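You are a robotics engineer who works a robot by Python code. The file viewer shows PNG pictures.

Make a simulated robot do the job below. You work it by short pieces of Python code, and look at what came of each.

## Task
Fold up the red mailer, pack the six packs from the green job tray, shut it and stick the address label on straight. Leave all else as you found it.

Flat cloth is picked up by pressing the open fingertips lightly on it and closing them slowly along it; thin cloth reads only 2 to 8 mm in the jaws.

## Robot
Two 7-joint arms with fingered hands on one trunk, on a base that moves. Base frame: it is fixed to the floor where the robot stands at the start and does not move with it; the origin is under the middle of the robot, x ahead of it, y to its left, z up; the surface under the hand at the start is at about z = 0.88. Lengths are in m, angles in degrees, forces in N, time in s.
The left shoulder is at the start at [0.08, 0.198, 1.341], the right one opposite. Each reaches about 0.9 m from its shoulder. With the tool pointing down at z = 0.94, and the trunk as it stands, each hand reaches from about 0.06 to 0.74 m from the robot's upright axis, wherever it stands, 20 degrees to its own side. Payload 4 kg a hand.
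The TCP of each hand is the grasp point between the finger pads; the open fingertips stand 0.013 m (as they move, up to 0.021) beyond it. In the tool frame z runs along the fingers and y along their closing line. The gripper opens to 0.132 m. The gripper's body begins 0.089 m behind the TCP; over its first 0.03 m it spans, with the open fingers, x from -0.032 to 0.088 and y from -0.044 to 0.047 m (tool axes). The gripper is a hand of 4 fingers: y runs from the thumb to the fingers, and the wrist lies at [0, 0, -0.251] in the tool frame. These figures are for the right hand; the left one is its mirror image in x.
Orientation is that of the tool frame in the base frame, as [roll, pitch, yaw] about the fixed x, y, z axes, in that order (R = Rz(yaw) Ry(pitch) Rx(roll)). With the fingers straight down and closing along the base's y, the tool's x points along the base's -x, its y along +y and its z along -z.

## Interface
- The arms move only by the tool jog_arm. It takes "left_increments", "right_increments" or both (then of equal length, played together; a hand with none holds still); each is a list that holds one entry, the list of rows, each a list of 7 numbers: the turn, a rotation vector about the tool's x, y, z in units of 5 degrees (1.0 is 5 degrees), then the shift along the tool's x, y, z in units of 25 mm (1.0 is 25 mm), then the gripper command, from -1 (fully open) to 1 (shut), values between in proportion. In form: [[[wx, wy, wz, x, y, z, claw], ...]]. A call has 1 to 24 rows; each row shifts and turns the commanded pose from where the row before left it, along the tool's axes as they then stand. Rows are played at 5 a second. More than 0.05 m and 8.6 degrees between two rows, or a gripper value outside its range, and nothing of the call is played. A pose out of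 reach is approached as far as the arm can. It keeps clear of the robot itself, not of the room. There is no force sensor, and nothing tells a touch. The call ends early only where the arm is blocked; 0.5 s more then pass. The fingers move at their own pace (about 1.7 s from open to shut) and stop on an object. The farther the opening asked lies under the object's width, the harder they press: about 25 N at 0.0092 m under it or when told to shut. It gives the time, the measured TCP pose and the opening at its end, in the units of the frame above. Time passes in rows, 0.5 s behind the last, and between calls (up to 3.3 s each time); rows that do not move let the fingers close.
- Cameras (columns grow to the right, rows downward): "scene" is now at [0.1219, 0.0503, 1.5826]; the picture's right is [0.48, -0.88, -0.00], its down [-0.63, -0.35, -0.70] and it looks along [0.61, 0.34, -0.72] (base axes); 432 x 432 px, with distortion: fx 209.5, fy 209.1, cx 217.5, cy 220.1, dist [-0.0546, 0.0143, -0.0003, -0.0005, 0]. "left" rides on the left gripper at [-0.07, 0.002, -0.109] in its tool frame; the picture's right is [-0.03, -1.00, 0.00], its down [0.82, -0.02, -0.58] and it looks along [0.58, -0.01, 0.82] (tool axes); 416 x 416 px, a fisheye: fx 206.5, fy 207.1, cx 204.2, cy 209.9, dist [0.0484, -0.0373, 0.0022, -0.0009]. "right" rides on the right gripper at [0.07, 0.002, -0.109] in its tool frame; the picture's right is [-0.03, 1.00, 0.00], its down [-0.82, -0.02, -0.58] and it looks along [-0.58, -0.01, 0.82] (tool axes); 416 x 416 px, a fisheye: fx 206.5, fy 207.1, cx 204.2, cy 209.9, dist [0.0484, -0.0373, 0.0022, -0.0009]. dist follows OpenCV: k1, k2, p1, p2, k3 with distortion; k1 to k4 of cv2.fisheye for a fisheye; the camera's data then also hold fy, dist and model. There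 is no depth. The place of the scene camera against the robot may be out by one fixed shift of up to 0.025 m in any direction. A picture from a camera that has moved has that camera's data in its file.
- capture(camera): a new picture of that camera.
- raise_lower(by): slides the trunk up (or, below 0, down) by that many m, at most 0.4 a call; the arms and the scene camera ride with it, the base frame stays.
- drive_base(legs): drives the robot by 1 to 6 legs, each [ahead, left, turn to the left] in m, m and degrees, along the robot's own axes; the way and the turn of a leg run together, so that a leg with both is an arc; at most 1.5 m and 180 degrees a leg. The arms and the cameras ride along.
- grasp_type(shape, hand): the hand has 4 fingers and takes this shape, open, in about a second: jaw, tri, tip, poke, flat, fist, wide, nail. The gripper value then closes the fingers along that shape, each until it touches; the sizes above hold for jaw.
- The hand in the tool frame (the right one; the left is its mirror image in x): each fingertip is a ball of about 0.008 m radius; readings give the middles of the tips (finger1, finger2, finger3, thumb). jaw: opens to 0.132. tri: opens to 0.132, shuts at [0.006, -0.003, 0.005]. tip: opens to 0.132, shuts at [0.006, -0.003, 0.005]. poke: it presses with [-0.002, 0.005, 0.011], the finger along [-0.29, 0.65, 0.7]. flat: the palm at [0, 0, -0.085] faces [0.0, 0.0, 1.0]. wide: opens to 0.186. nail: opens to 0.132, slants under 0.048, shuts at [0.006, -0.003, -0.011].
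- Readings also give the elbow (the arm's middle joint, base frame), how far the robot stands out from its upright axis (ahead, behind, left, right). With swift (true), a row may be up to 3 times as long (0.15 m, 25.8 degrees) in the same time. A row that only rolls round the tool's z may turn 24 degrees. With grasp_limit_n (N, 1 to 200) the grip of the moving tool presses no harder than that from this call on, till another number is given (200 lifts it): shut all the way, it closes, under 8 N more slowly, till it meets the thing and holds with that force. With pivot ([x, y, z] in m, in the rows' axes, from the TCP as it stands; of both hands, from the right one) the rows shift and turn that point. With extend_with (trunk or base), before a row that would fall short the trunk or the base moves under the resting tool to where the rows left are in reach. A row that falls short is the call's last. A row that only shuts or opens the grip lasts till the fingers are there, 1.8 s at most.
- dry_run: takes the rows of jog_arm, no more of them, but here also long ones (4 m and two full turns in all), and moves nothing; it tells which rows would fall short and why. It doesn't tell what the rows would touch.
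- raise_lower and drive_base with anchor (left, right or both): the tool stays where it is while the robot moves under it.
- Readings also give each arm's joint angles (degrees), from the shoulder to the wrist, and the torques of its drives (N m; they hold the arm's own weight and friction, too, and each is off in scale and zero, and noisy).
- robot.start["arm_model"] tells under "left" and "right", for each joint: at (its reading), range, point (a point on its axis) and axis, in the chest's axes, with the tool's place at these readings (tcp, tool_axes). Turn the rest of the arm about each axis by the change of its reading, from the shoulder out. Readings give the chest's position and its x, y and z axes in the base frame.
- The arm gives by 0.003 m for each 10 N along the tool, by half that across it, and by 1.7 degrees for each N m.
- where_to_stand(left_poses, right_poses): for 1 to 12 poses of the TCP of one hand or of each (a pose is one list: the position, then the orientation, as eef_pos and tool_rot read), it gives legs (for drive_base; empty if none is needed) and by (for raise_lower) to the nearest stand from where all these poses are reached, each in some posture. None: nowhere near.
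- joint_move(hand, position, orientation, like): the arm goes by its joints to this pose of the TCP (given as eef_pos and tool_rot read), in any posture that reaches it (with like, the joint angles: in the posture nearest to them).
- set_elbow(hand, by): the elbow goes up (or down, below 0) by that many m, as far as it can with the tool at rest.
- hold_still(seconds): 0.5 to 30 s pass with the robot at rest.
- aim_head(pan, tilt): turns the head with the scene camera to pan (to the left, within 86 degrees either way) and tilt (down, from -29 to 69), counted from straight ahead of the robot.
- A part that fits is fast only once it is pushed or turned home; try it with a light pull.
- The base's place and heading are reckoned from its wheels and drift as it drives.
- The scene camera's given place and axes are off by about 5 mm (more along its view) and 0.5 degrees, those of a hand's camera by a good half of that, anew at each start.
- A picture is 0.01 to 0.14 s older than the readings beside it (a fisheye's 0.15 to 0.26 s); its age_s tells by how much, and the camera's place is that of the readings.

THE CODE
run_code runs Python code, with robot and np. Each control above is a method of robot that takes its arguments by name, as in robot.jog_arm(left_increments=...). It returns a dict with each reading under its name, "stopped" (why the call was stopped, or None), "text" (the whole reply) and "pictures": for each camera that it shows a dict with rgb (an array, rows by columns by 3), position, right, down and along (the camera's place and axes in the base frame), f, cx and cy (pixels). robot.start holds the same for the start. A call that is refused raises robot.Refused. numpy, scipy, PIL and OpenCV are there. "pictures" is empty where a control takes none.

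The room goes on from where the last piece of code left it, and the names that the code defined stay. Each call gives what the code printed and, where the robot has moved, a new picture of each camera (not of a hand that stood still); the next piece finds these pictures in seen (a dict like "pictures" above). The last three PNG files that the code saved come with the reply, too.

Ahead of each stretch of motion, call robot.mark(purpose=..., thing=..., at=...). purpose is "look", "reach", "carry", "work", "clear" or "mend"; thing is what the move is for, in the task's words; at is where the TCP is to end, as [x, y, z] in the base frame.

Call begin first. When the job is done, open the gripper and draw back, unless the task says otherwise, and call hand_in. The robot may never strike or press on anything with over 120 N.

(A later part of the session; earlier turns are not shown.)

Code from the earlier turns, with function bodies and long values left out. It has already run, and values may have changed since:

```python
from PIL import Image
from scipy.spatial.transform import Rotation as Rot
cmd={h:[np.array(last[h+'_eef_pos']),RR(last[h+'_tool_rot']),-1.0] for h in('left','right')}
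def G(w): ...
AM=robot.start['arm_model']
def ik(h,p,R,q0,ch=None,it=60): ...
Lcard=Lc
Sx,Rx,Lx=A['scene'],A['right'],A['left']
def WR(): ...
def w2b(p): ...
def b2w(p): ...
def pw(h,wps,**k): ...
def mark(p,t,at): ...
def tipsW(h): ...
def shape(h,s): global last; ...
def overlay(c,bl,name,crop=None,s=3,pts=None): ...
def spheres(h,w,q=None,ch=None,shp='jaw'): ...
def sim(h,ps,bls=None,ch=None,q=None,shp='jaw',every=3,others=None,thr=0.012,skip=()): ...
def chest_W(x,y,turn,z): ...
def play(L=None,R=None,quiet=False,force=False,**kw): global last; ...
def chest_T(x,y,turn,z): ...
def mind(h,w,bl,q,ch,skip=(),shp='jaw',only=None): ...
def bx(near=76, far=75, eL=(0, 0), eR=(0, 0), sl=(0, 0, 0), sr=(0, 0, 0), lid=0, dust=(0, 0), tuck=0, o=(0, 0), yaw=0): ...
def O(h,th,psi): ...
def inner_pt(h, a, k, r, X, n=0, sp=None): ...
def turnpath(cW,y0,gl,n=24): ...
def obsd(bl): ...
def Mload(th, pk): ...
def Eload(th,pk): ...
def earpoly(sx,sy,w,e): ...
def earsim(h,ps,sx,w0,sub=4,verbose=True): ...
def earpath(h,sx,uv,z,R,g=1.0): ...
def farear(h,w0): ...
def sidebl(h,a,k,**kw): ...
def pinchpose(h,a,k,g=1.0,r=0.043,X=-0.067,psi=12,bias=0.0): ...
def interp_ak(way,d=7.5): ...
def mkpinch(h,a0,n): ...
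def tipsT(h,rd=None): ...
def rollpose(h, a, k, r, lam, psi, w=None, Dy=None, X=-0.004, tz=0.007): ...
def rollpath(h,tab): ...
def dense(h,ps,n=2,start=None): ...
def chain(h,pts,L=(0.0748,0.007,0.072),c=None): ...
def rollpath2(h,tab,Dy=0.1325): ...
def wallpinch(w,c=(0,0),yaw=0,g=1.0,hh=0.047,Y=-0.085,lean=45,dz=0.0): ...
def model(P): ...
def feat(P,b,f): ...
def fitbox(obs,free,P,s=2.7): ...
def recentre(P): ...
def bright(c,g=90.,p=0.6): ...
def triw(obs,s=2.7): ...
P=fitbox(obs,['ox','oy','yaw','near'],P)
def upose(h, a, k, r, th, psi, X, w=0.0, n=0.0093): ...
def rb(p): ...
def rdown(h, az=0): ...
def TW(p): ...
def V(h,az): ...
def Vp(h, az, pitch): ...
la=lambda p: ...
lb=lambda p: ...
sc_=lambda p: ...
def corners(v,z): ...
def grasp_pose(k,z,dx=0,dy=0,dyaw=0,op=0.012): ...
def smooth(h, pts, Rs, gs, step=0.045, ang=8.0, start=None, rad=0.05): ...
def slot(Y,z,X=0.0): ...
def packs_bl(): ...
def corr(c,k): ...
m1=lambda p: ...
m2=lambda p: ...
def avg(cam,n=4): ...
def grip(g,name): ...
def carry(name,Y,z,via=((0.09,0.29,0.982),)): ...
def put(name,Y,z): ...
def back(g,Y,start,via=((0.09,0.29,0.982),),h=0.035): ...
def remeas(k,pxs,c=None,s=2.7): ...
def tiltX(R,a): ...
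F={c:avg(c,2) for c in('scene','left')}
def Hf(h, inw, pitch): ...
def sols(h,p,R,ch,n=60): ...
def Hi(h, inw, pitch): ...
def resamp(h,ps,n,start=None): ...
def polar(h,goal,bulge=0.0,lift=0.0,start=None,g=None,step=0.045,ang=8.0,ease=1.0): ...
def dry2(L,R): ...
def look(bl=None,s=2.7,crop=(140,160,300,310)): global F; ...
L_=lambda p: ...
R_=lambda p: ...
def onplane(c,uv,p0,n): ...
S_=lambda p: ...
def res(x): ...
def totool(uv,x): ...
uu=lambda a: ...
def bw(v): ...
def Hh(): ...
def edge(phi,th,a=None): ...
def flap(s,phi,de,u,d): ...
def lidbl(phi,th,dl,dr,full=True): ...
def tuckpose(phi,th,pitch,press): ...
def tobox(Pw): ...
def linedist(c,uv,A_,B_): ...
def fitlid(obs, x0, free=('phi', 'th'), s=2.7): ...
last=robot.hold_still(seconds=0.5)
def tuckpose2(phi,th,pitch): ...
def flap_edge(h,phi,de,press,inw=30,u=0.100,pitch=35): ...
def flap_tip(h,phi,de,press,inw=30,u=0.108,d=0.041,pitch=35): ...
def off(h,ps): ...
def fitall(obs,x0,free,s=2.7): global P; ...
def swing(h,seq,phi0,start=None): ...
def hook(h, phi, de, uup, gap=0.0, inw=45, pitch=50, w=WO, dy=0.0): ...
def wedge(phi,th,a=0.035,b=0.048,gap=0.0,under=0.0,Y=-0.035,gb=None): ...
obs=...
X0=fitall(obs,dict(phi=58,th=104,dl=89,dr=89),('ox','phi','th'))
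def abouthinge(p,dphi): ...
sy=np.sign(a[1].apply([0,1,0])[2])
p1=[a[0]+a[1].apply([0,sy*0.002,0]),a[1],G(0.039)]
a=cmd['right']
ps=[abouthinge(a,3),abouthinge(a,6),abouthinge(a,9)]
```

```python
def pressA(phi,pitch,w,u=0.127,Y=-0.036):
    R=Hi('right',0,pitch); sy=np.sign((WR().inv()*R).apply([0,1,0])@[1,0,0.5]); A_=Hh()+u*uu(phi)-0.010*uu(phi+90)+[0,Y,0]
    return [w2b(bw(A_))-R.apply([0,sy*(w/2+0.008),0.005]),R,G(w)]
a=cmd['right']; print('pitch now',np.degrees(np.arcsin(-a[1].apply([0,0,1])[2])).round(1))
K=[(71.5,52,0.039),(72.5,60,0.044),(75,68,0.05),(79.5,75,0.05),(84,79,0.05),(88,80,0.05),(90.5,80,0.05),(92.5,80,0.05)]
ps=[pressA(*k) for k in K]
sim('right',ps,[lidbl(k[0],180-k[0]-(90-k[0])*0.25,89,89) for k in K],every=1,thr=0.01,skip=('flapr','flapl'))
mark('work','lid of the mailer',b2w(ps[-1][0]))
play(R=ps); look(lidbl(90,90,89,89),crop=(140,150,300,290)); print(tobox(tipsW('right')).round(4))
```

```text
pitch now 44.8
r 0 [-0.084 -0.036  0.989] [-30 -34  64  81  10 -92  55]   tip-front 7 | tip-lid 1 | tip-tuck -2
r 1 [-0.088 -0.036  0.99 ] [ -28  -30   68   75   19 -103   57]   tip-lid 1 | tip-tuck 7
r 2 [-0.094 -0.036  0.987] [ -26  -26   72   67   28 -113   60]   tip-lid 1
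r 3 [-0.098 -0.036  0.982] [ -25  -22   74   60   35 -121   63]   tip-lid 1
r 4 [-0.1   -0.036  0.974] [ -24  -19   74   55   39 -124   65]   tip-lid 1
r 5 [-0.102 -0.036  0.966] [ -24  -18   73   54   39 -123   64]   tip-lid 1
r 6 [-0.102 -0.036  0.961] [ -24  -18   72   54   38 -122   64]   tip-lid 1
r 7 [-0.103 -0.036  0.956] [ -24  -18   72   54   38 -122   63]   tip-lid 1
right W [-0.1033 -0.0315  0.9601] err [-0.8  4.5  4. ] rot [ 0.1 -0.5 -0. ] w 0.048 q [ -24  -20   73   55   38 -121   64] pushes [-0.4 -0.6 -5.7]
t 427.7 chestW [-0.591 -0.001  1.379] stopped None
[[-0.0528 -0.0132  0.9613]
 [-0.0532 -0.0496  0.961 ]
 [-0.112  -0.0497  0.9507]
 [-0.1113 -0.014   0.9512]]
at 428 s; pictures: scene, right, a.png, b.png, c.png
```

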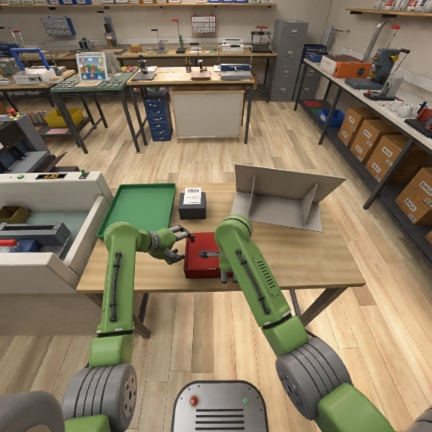

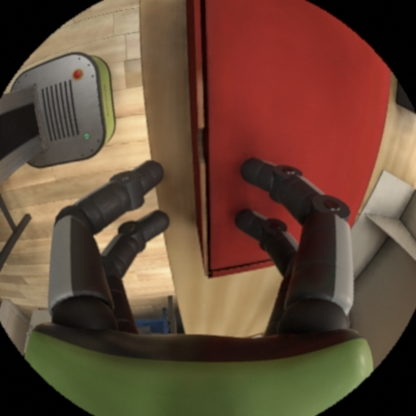

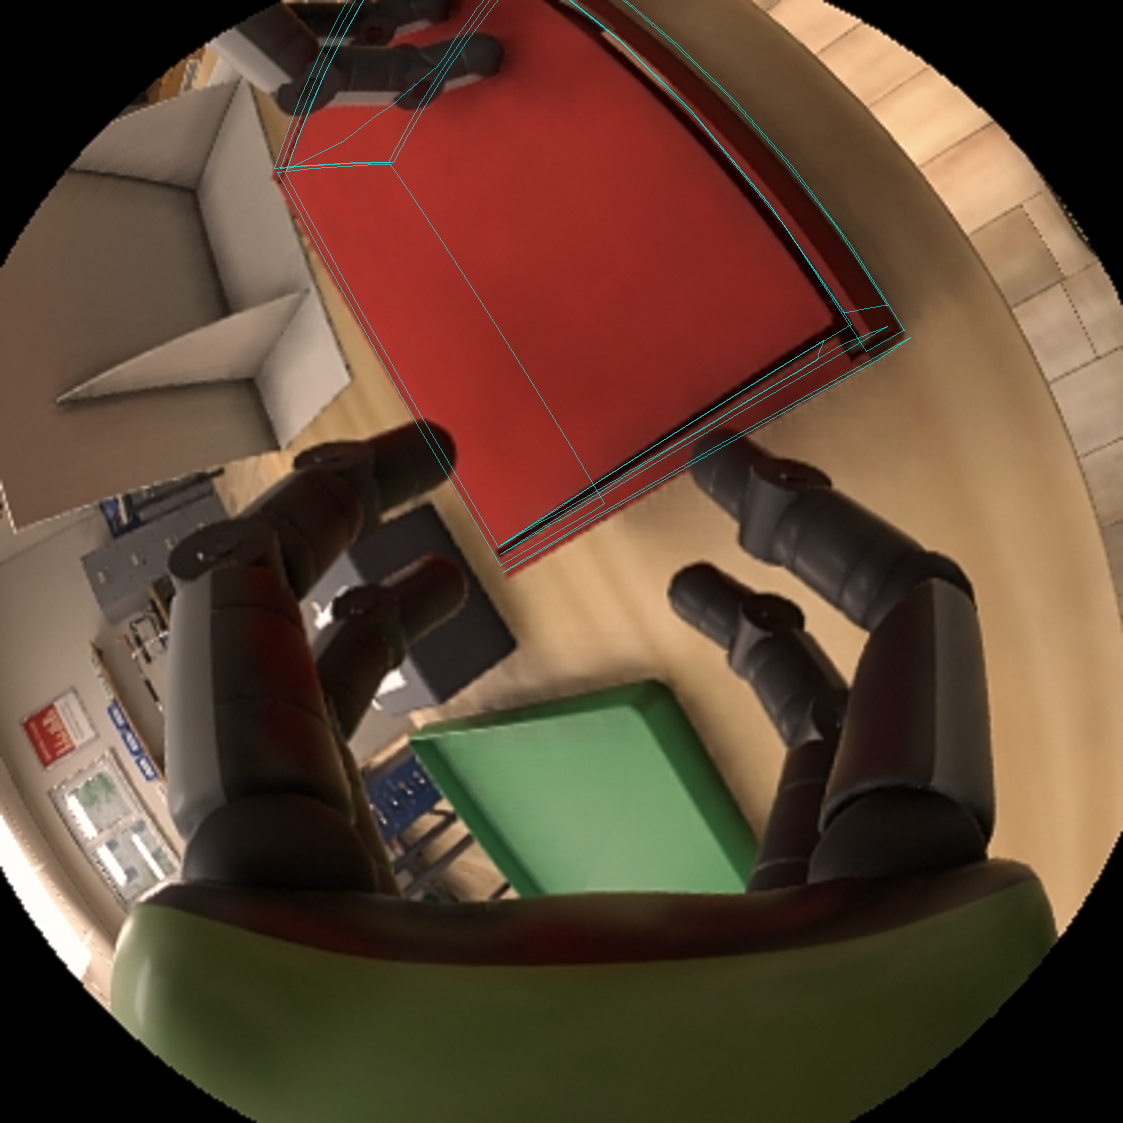

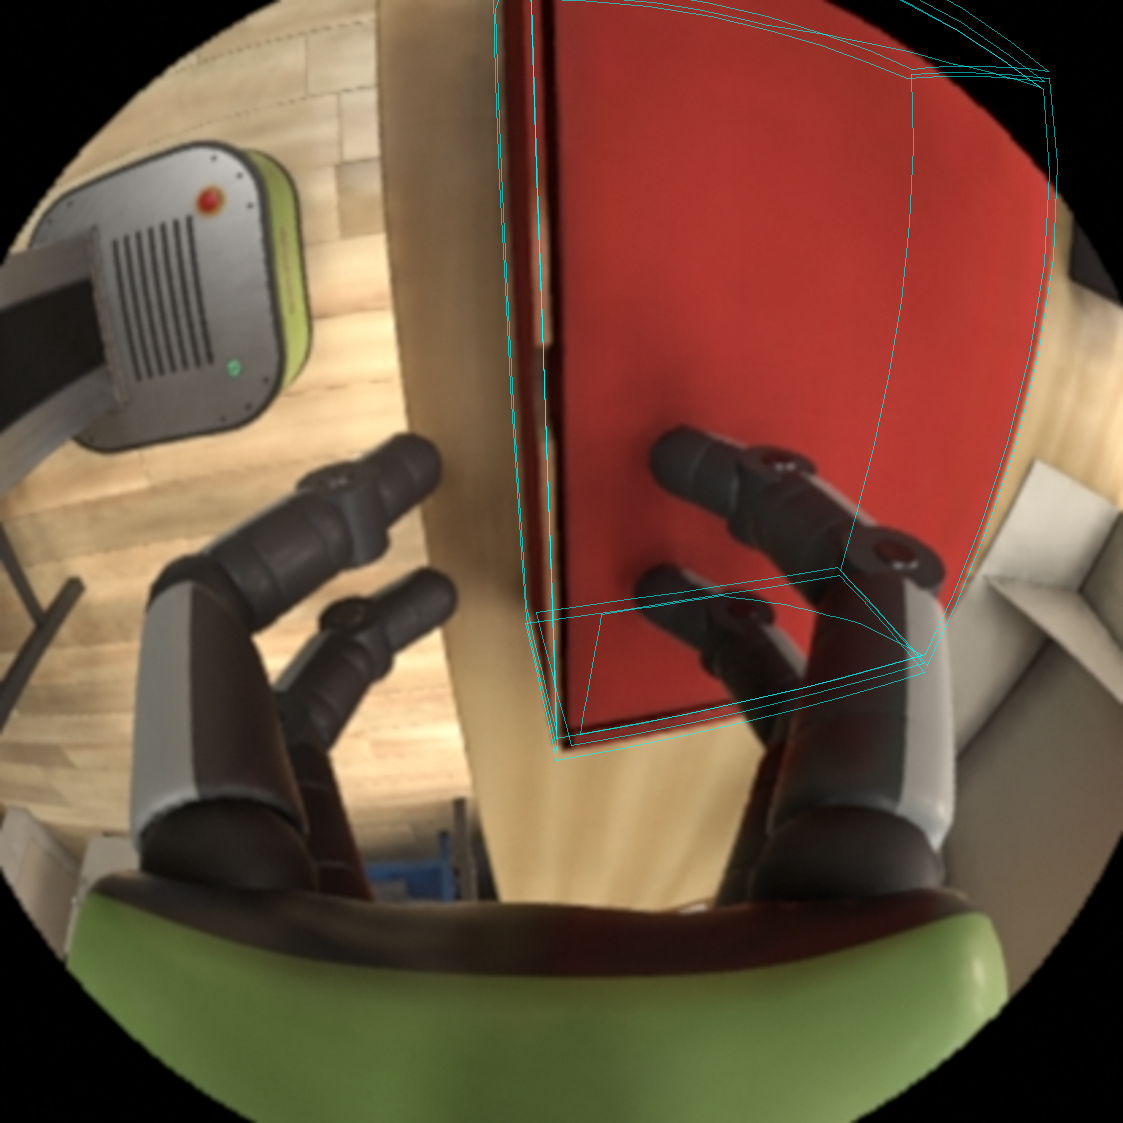

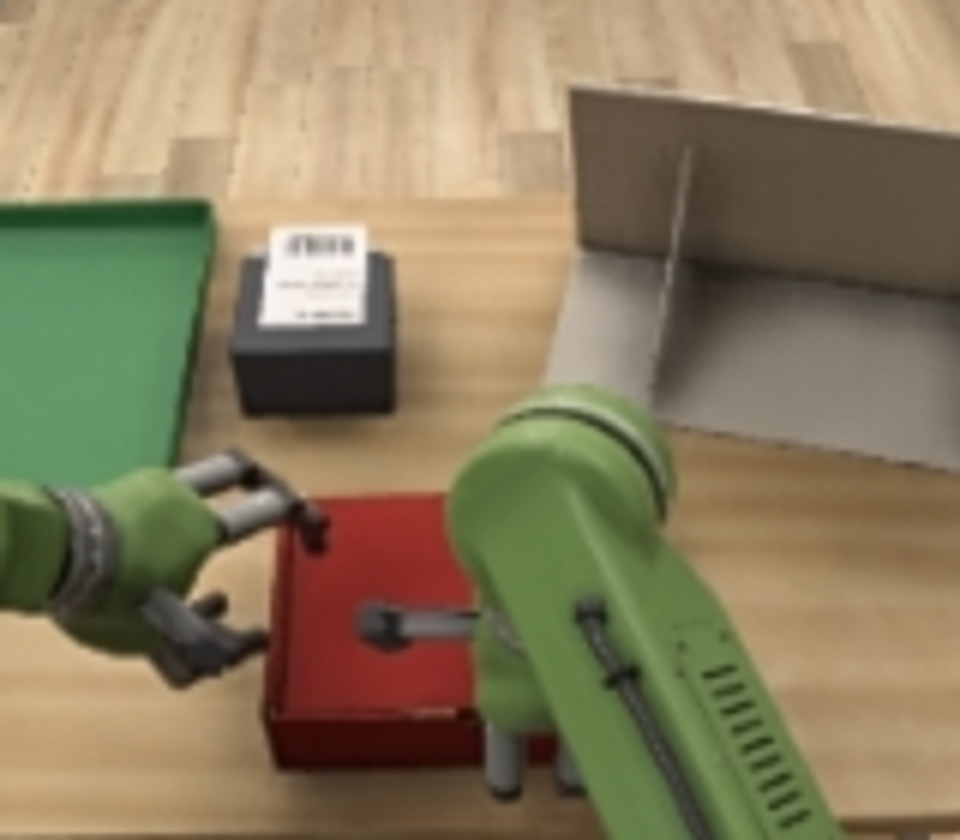

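```python
play(R=[pressA(94,80,0.05),pressA(94,80,0.05)]); print(tobox(tipsW('right')).round(4))
a=b2w(cmd['right'][0]); mark('clear','lid of the mailer',a+[0.01,0,0.045])
play(R=pw('right',[(a+[0,0,0.015],None,None,{'n':1}),(a+[0.01,0,0.045],None,None,{'n':1})]))
look(None,crop=(140,150,300,290))
```

```text
right W [-0.1029 -0.0304  0.9593] err [-0.3  5.6  6.5] rot [ 0.1 -1.  -0.2] w 0.0478 q [ -25  -20   73   55   37 -121   64] pushes [ -0.2   2.2 -12.2]
t 428.6 chestW [-0.593 -0.001  1.379] stopped None
[[-0.0543 -0.0123  0.9604]
 [-0.0526 -0.0491  0.9611]
 [-0.1116 -0.0485  0.9496]
 [-0.1108 -0.0128  0.9501]]
right W [-0.0931 -0.0313  0.9976] err [-0.5  4.7 -0.2] rot [-0.   0.  -0.3] w 0.0494 q [ -24  -18   78   51   42 -128   67] pushes [ 0.7  0.3 -0.8]
t 429.6 chestW [-0.593 -0.     1.378] stopped None
at 430 s; pictures: scene, right, a.png, b.png, c.png
```

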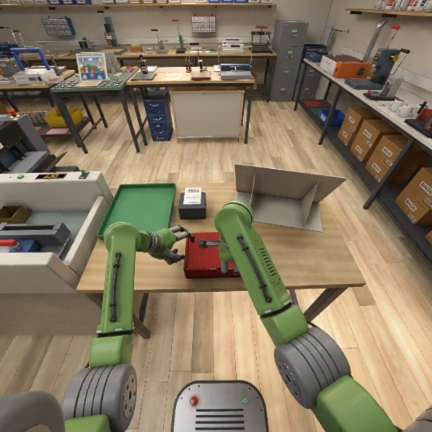

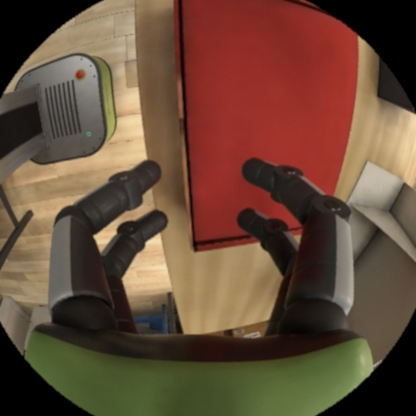

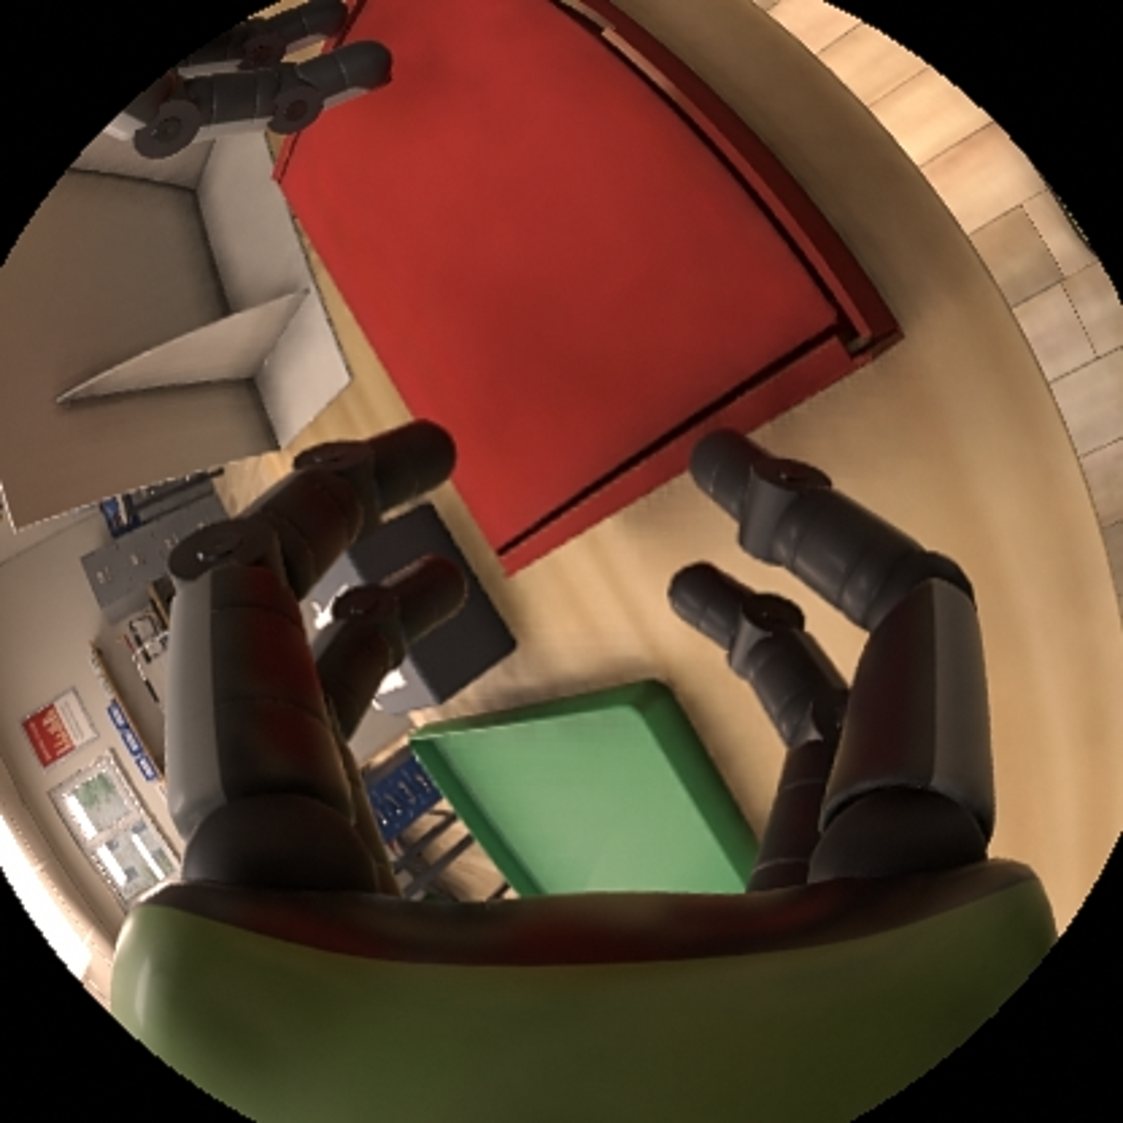

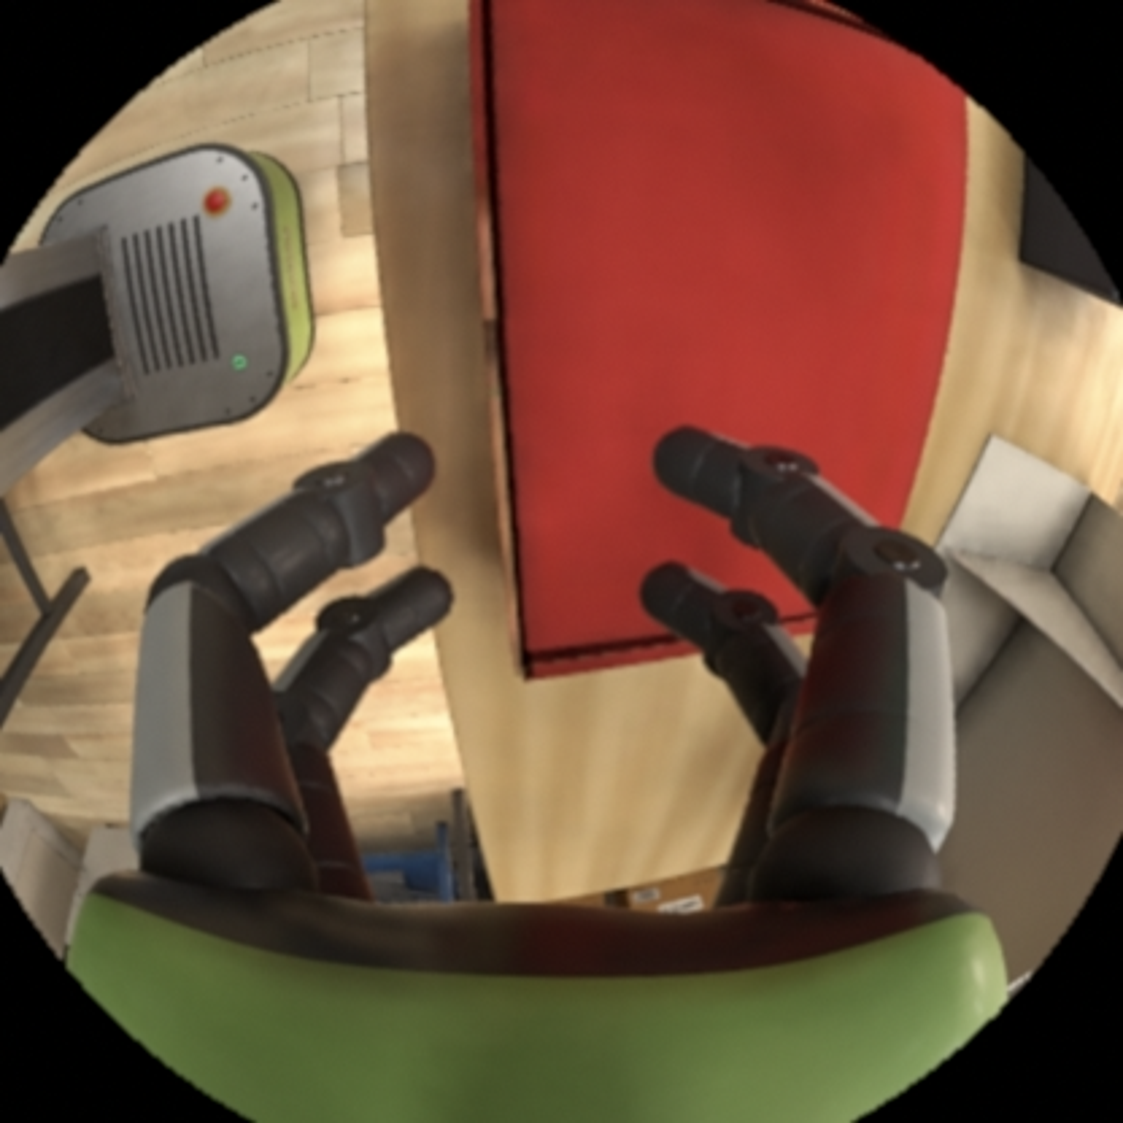

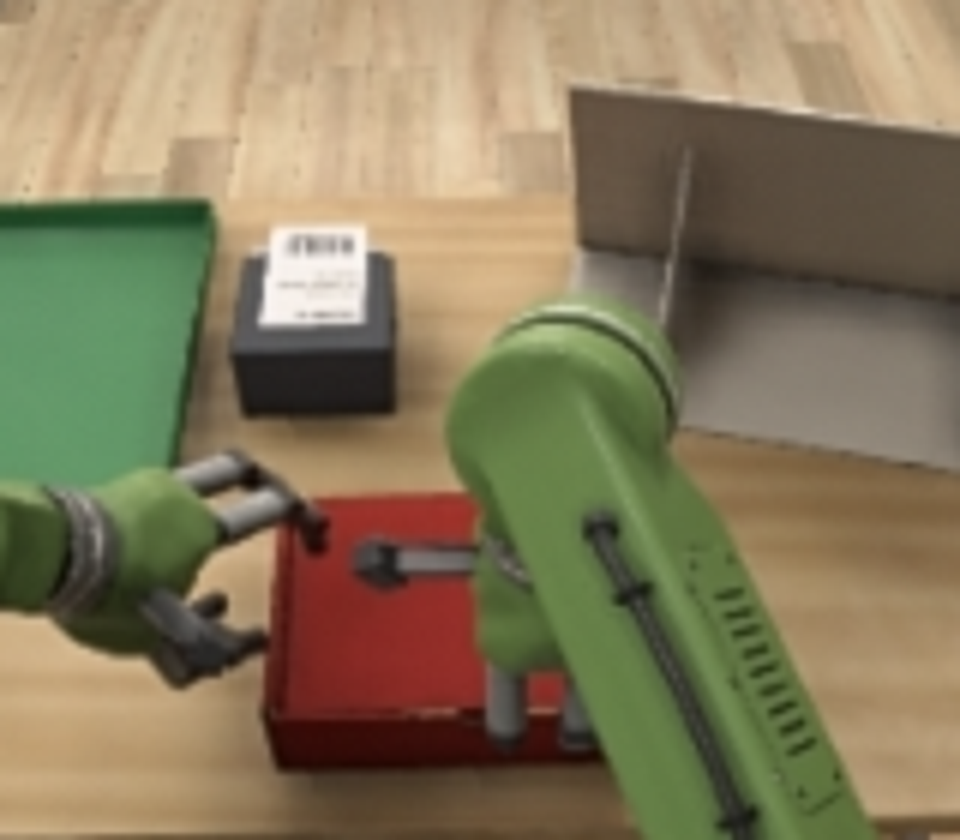

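```python
Fshut=dict(F)
import os
print([f for f in os.listdir('.') if f.endswith('.png')])
def ispic(v): return isinstance(v,dict) and 'rgb' in v
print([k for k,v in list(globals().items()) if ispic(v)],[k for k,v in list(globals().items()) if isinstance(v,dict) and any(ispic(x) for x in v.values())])
c0=robot.start['pictures']['scene']; print(b2w(c0['position']))
Image.fromarray(c0['rgb']).resize((1080,1080),Image.BICUBIC).save('a.png')
```

```text
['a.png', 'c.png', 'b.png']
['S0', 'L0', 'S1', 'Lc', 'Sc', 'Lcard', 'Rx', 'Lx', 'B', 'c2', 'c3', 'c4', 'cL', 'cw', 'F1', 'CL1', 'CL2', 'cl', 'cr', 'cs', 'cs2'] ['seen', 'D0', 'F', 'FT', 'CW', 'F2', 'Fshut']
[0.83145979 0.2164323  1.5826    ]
at 430 s; pictures: a.png
```

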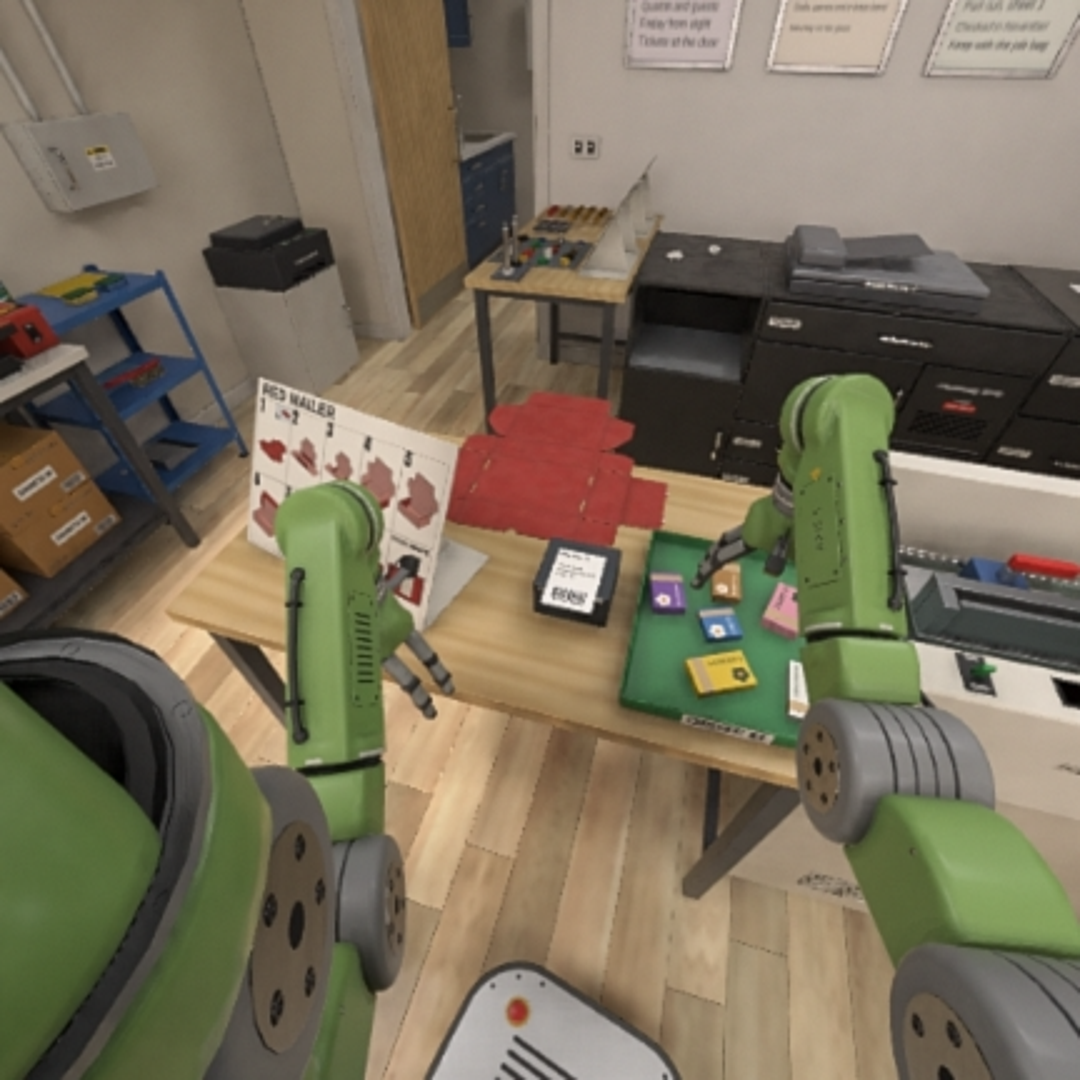

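```python
Image.fromarray(Lcard['rgb']).resize((1123,1123),Image.BICUBIC).save('a.png')
Image.fromarray(Lx['rgb']).resize((1000,1000),Image.BICUBIC).save('b.png')
Image.fromarray(Rx['rgb']).resize((1000,1000),Image.BICUBIC).save('c.png')
```

```text
at 430 s; pictures: a.png, b.png, c.png
```

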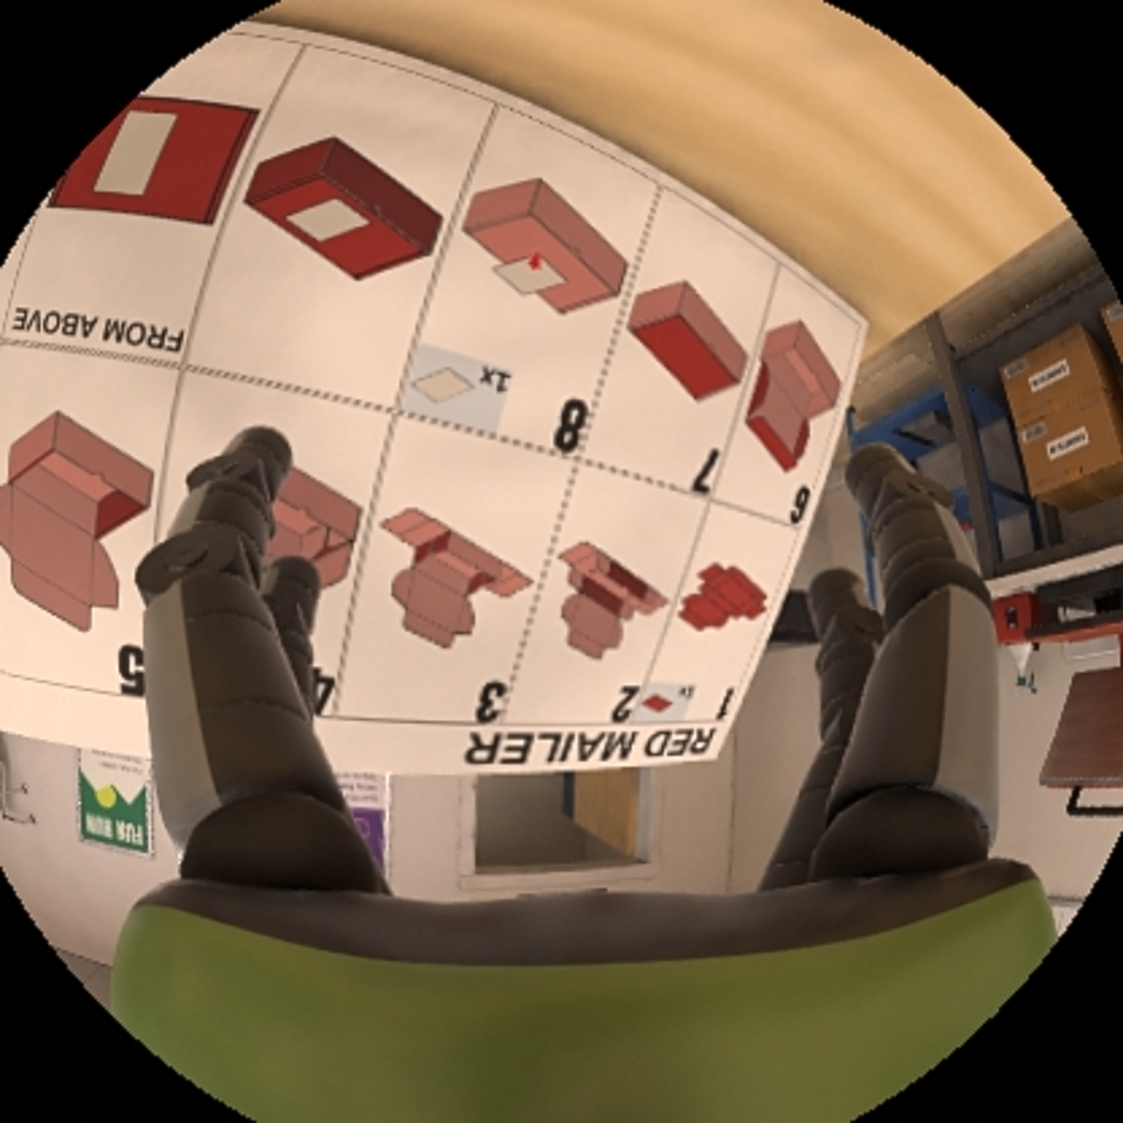

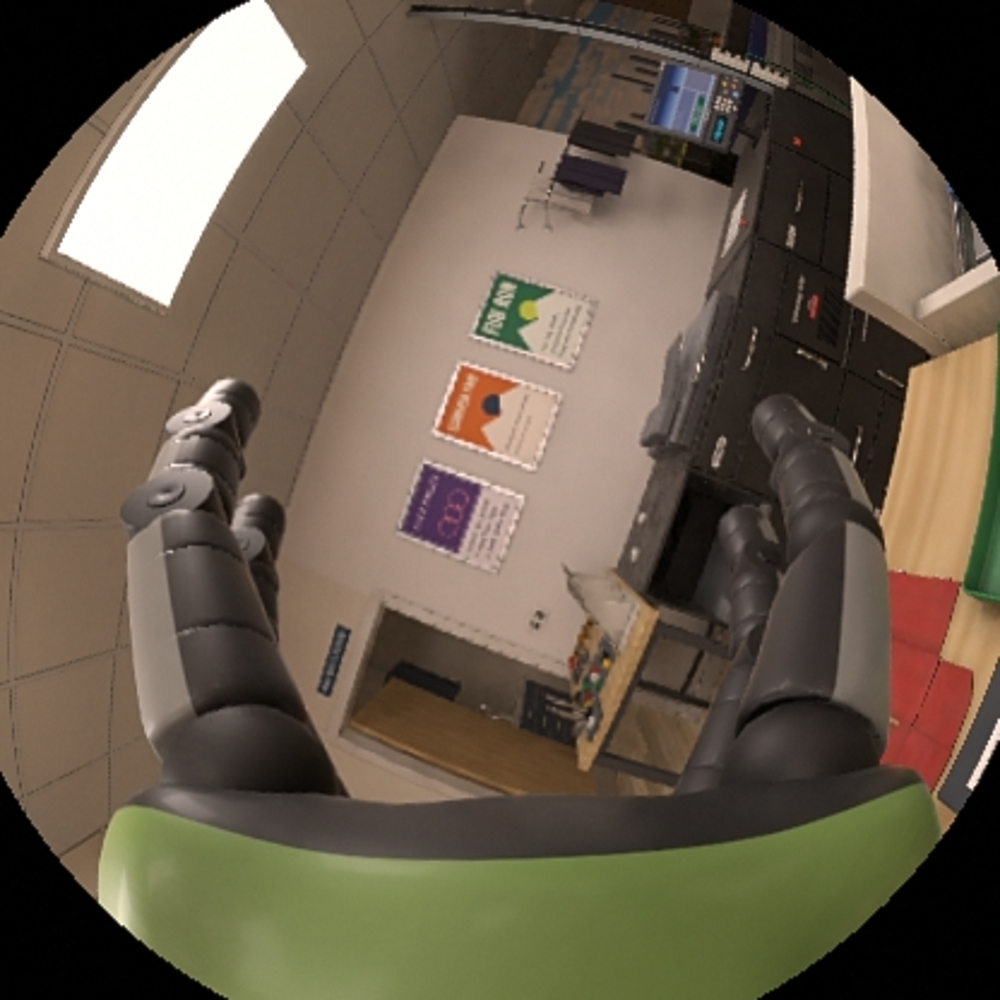

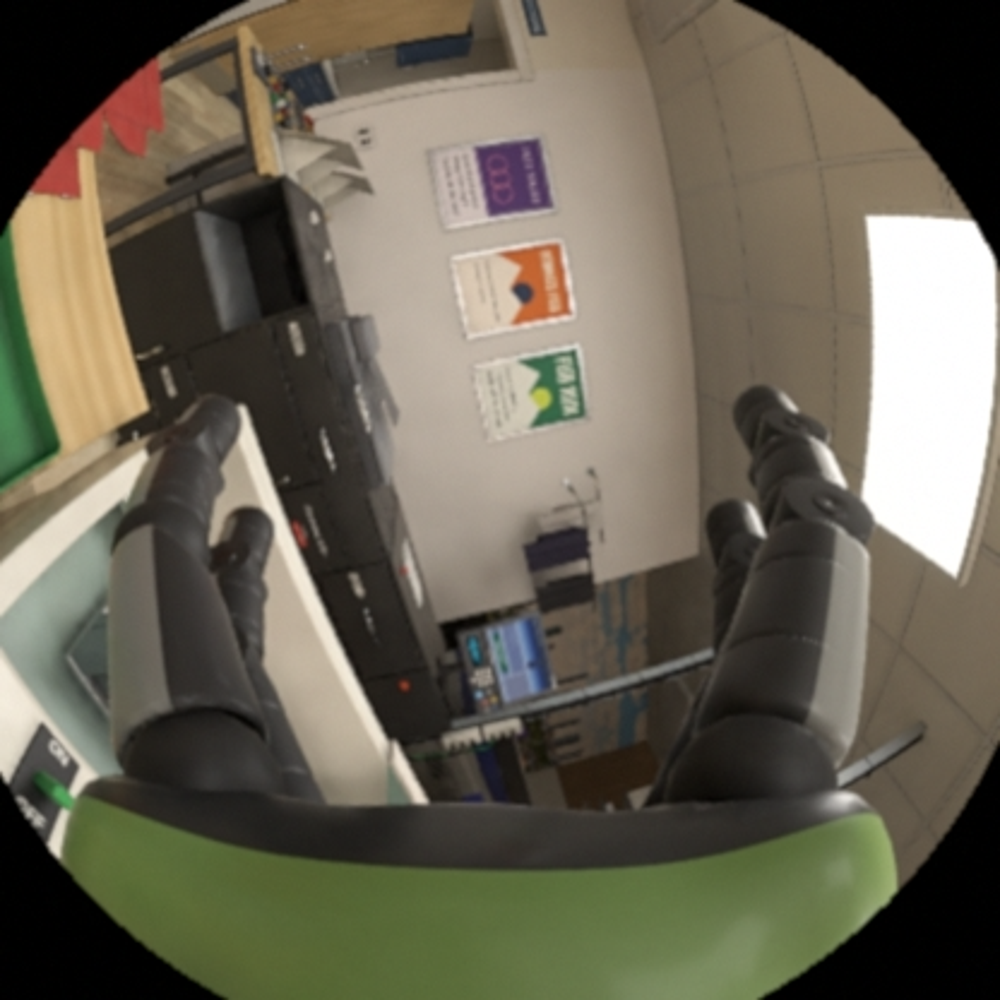

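```python
rg=AM['left']['rg']
keysL=[((0.2,0.25,1.08),60,40),((0.355,0.2,1.0),88,15),((0.355,0.11,0.955),90,12),((0.33,0.11,1.03),90,10)]
for cx in(-0.25,-0.30,-0.35):
 for cy in(0.0,0.12):
  for hd in(0,-25):
   out=[]
   for cz in(1.2,1.29,1.378):
    ch=chest_W(cx,cy,hd,cz); q=np.array(last['left_joint angles']); o=[]
    for p,i,pt in keysL:
        q,e,a=ik('left',w2b(p),Hi('left',i,pt),q,ch,it=100)
        m=np.minimum(q-rg[:,0],rg[:,1]-q); j=m.argmin()
        o.append('X%d'%(j+1) if e>0.002 or a>1 else '%d:%d'%(j+1,m[j]))
        if p==keysL[2][0]: qq=np.round(q).astype(int)
    out.append(' '.join(o[1:])+str(qq.tolist()).replace(' ',''))
   print(cx,cy,hd,' | '.join(out))
print([ (k,last[k]) for k in last if 'stand' in k or 'out' in k]); print(last['text'])
```

```text
-0.25 0.0 0 6:12 6:28 6:24[17,26,35,36,131,-136,-34] | 4:16 4:21 6:27[17,32,26,24,122,-130,-55] | 3:13 X4 X3[17,64,-17,9,110,-116,-88]
-0.25 0.0 -25 X4 4:13 6:6[50,5,72,15,140,-151,-30] | 6:0 6:17 6:8[50,10,49,25,134,-146,-42] | 6:10 4:24 6:13[50,24,22,27,124,-139,-60]
-0.25 0.12 0 6:32 4:42 5:41[4,20,37,45,118,-117,-40] | 4:20 4:21 4:28[4,22,38,23,114,-111,-61] | 4:11 4:10 4:12[4,43,7,13,111,-106,-84]
-0.25 0.12 -25 6:16 6:34 5:29[36,1,49,58,128,-129,-28] | 6:22 6:39 3:35[36,0,47,43,122,-125,-47] | 4:21 4:23 4:31[36,8,40,25,115,-118,-68]
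-0.3 0.0 0 4:15 4:21 4:28[16,46,19,23,125,-130,-47] | X3 X4 X3[16,71,-16,11,114,-120,-76] | X3 X3 3:16[16,49,-7,30,112,-118,-71]
-0.3 0.0 -25 6:0 6:17 6:11[48,22,47,27,138,-147,-30] | 6:8 6:22 6:14[48,29,26,28,129,-141,-47] | 3:13 X3 X3[48,59,-15,15,112,-126,-81]
-0.3 0.12 0 4:23 4:24 4:31[4,36,30,27,116,-114,-50] | 4:10 4:10 4:13[4,50,11,13,112,-108,-73] | X3 X3 3:25[4,51,-9,26,109,-104,-79]
-0.3 0.12 -25 6:21 6:37 5:32[35,15,38,51,125,-127,-33] | 4:24 4:27 4:35[35,15,41,30,119,-121,-54] | 4:11 4:12 4:19[35,29,23,15,113,-114,-76]
-0.35 0.0 0 X3 X3 4:0[14,77,-15,14,117,-122,-64] | X3 X3 X3[15,57,-7,30,115,-120,-62] | X3 X3 X3[14,64,-14,14,107,-111,-83]
-0.35 0.0 -25 6:10 4:21 6:17[46,42,25,24,132,-141,-39] | X3 3:13 X3[46,64,-12,19,119,-130,-66] | X3 X3 3:23[46,50,-8,27,115,-127,-70]
-0.35 0.12 0 4:9 X3 X3[4,75,-13,16,112,-108,-68] | X3 X3 3:22[4,57,-7,30,110,-105,-67] | X3 X3 X3[3,52,-8,27,107,-101,-78]
-0.35 0.12 -25 6:27 4:34 5:35[34,29,31,37,122,-123,-41] | 4:13 4:15 4:22[34,36,25,18,116,-117,-64] | 3:13 X4 X3[34,65,-17,8,109,-107,-91]
[("right joints allow a turn about the tool's z of", [110.0, -260.0]), ('stands out', [0.606, 0.275, 0.297, 0.291])]
time: 429.6
left_eef_pos: [0.9475, 0.333, 1.0009]
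left_tool_rot: [140.0, 0.1, -120.9]
left_gripper_width: 0.0515
left_shape: jaw
left_fingertips: [[-0.0184, 0.0341, 0.0037], [0.0184, 0.0334, 0.0057], [0.0178, -0.0337, 0.0062], [-0.0191, -0.0339, 0.0053]]
left_joint angles: [6.5, -30.5, 75.7, 61.7, 59.3, -96.1, -19.2]
left_joint torques: [0.6, 6.94, 11.7, 5.54, 0.63, 0.54, -0.02]
left_elbow: [1.3737, 0.3509, 1.1424]
right_eef_pos: [0.9678, 0.4982, 0.9976]
right_tool_rot: [170.0, 0.0, -76.0]
right_gripper_width: 0.0494
right_shape: jaw
right_fingertips: [[0.0185, 0.0328, 0.0049], [-0.018, 0.0322, 0.0057], [-0.0184, -0.0329, 0.0053], [0.018, -0.033, 0.0048]]
right_joint angles: [-23.9, -17.6, 78.3, 51.0, 41.9, -128.2, 67.4]
right_joint torques: [-0.95, 9.31, 13.04, 5.73, -0.2, 0.09, -0.06]
right_elbow: [1.2492, 0.6886, 1.1675]
right joints allow a turn about the tool's z of: [110.0, -260.0]
trunk travel left (down, up): [-0.786, 0.054]
robot x, y, heading: [1.4625, 0.5782, -167.1]
stands out: [0.606, 0.275, 0.297, 0.291]
chest position: [1.4617, 0.5795, 1.3778]
chest axes: [[-0.9746, -0.2241, -0.0016], [0.2241, -0.9746, -0.0005], [-0.0014, -0.0008, 1.0]]
head pan, tilt: [0.0, 47.9]
at 430 s; pictures: none, as the robot has not moved
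```

```python
P.update(ox=-0.0205,oy=0.002,yaw=1.4)
pL=smooth('left',[(-0.04,0.18,1.04),(-0.06,0.28,1.08)],[None,cmd['left'][1]],[G(0.03),None],rad=0.04)
pR=smooth('right',[bw([-0.03,-0.015,1.005]),bw([0,-0.003,0.995])],[None,Hi('right',0,90)],[-1.0,None],rad=0.03,step=0.025)
n=max(len(pL),len(pR)); pL=resamp('left',pL,n); pR=resamp('right',pR,n)
QL=sim('left',pL,lidbl(90,90,89,89),every=2); sim('right',pR,lidbl(90,90,89,89),every=2,others=[spheres('left',w,q)[0] for w,q in zip(pL,QL)],thr=0.02)
t=dry2(pL,pR)
if 'every row' in t:
    mark('reach','mailer, to turn it so that the label will read from its front',bw([0,0,0.93]))
    play(L=pL,R=pR,force=True); shape('right','wide'); print(last['right_fingertips'],last['right_gripper_width'])
    look(lidbl(90,90,89,89),crop=(140,150,300,290))
```

```text
l 0 [-0.039  0.161  1.027] [  12  -29   79   60   64 -103  -19]   
l 2 [-0.052  0.24   1.064] [  24  -27   84   56   75 -116  -20]   
l 3 [-0.06  0.28  1.08] [  30  -24   86   52   81 -122  -20]   
r 0 [-0.075 -0.027  1.001] [ -23   -9   75   43   44 -129   67]   
r 2 [-0.038 -0.009  1.001] [ -22   10   66   30   46 -130   67]   
r 3 [-0.02  -0.001  0.995] [ -22   19   58   24   45 -128   66]   
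['every row is in reach', 'left fingertips at the last pose, as now bent (base frame): [[0.991, 0.217, 1.096], [0.972, 0.186, 1.095], [1.017, 0.16, 1.052], [1.036, 0.191, 1.053]]']
left W [-0.0613  0.2821  1.077 ] err [-1.3  2.1 -3. ] rot [-0.1  0.1 -0.1] w 0.0304 q [  31  -24   86   53   82 -124  -19] pushes [-1.7 -0.1  0.9]
right W [-0.0191  0.0028  0.9955] err [1.3 3.8 0.5] rot [ 0.1  0.  -0.4] w 0.1315 q [ -22   18   60   24   46 -128   67] pushes [0.4 0.1 0. ]
t 431.7 chestW [-0.59  -0.     1.373] stopped None
[[0.0177, 0.1006, -0.012], [-0.0178, 0.1012, -0.0117], [-0.018, -0.1023, -0.0115], [0.0179, -0.1011, -0.0133]] 0.1849
at 433 s; pictures: scene, right, left, a.png, b.png, c.png
```

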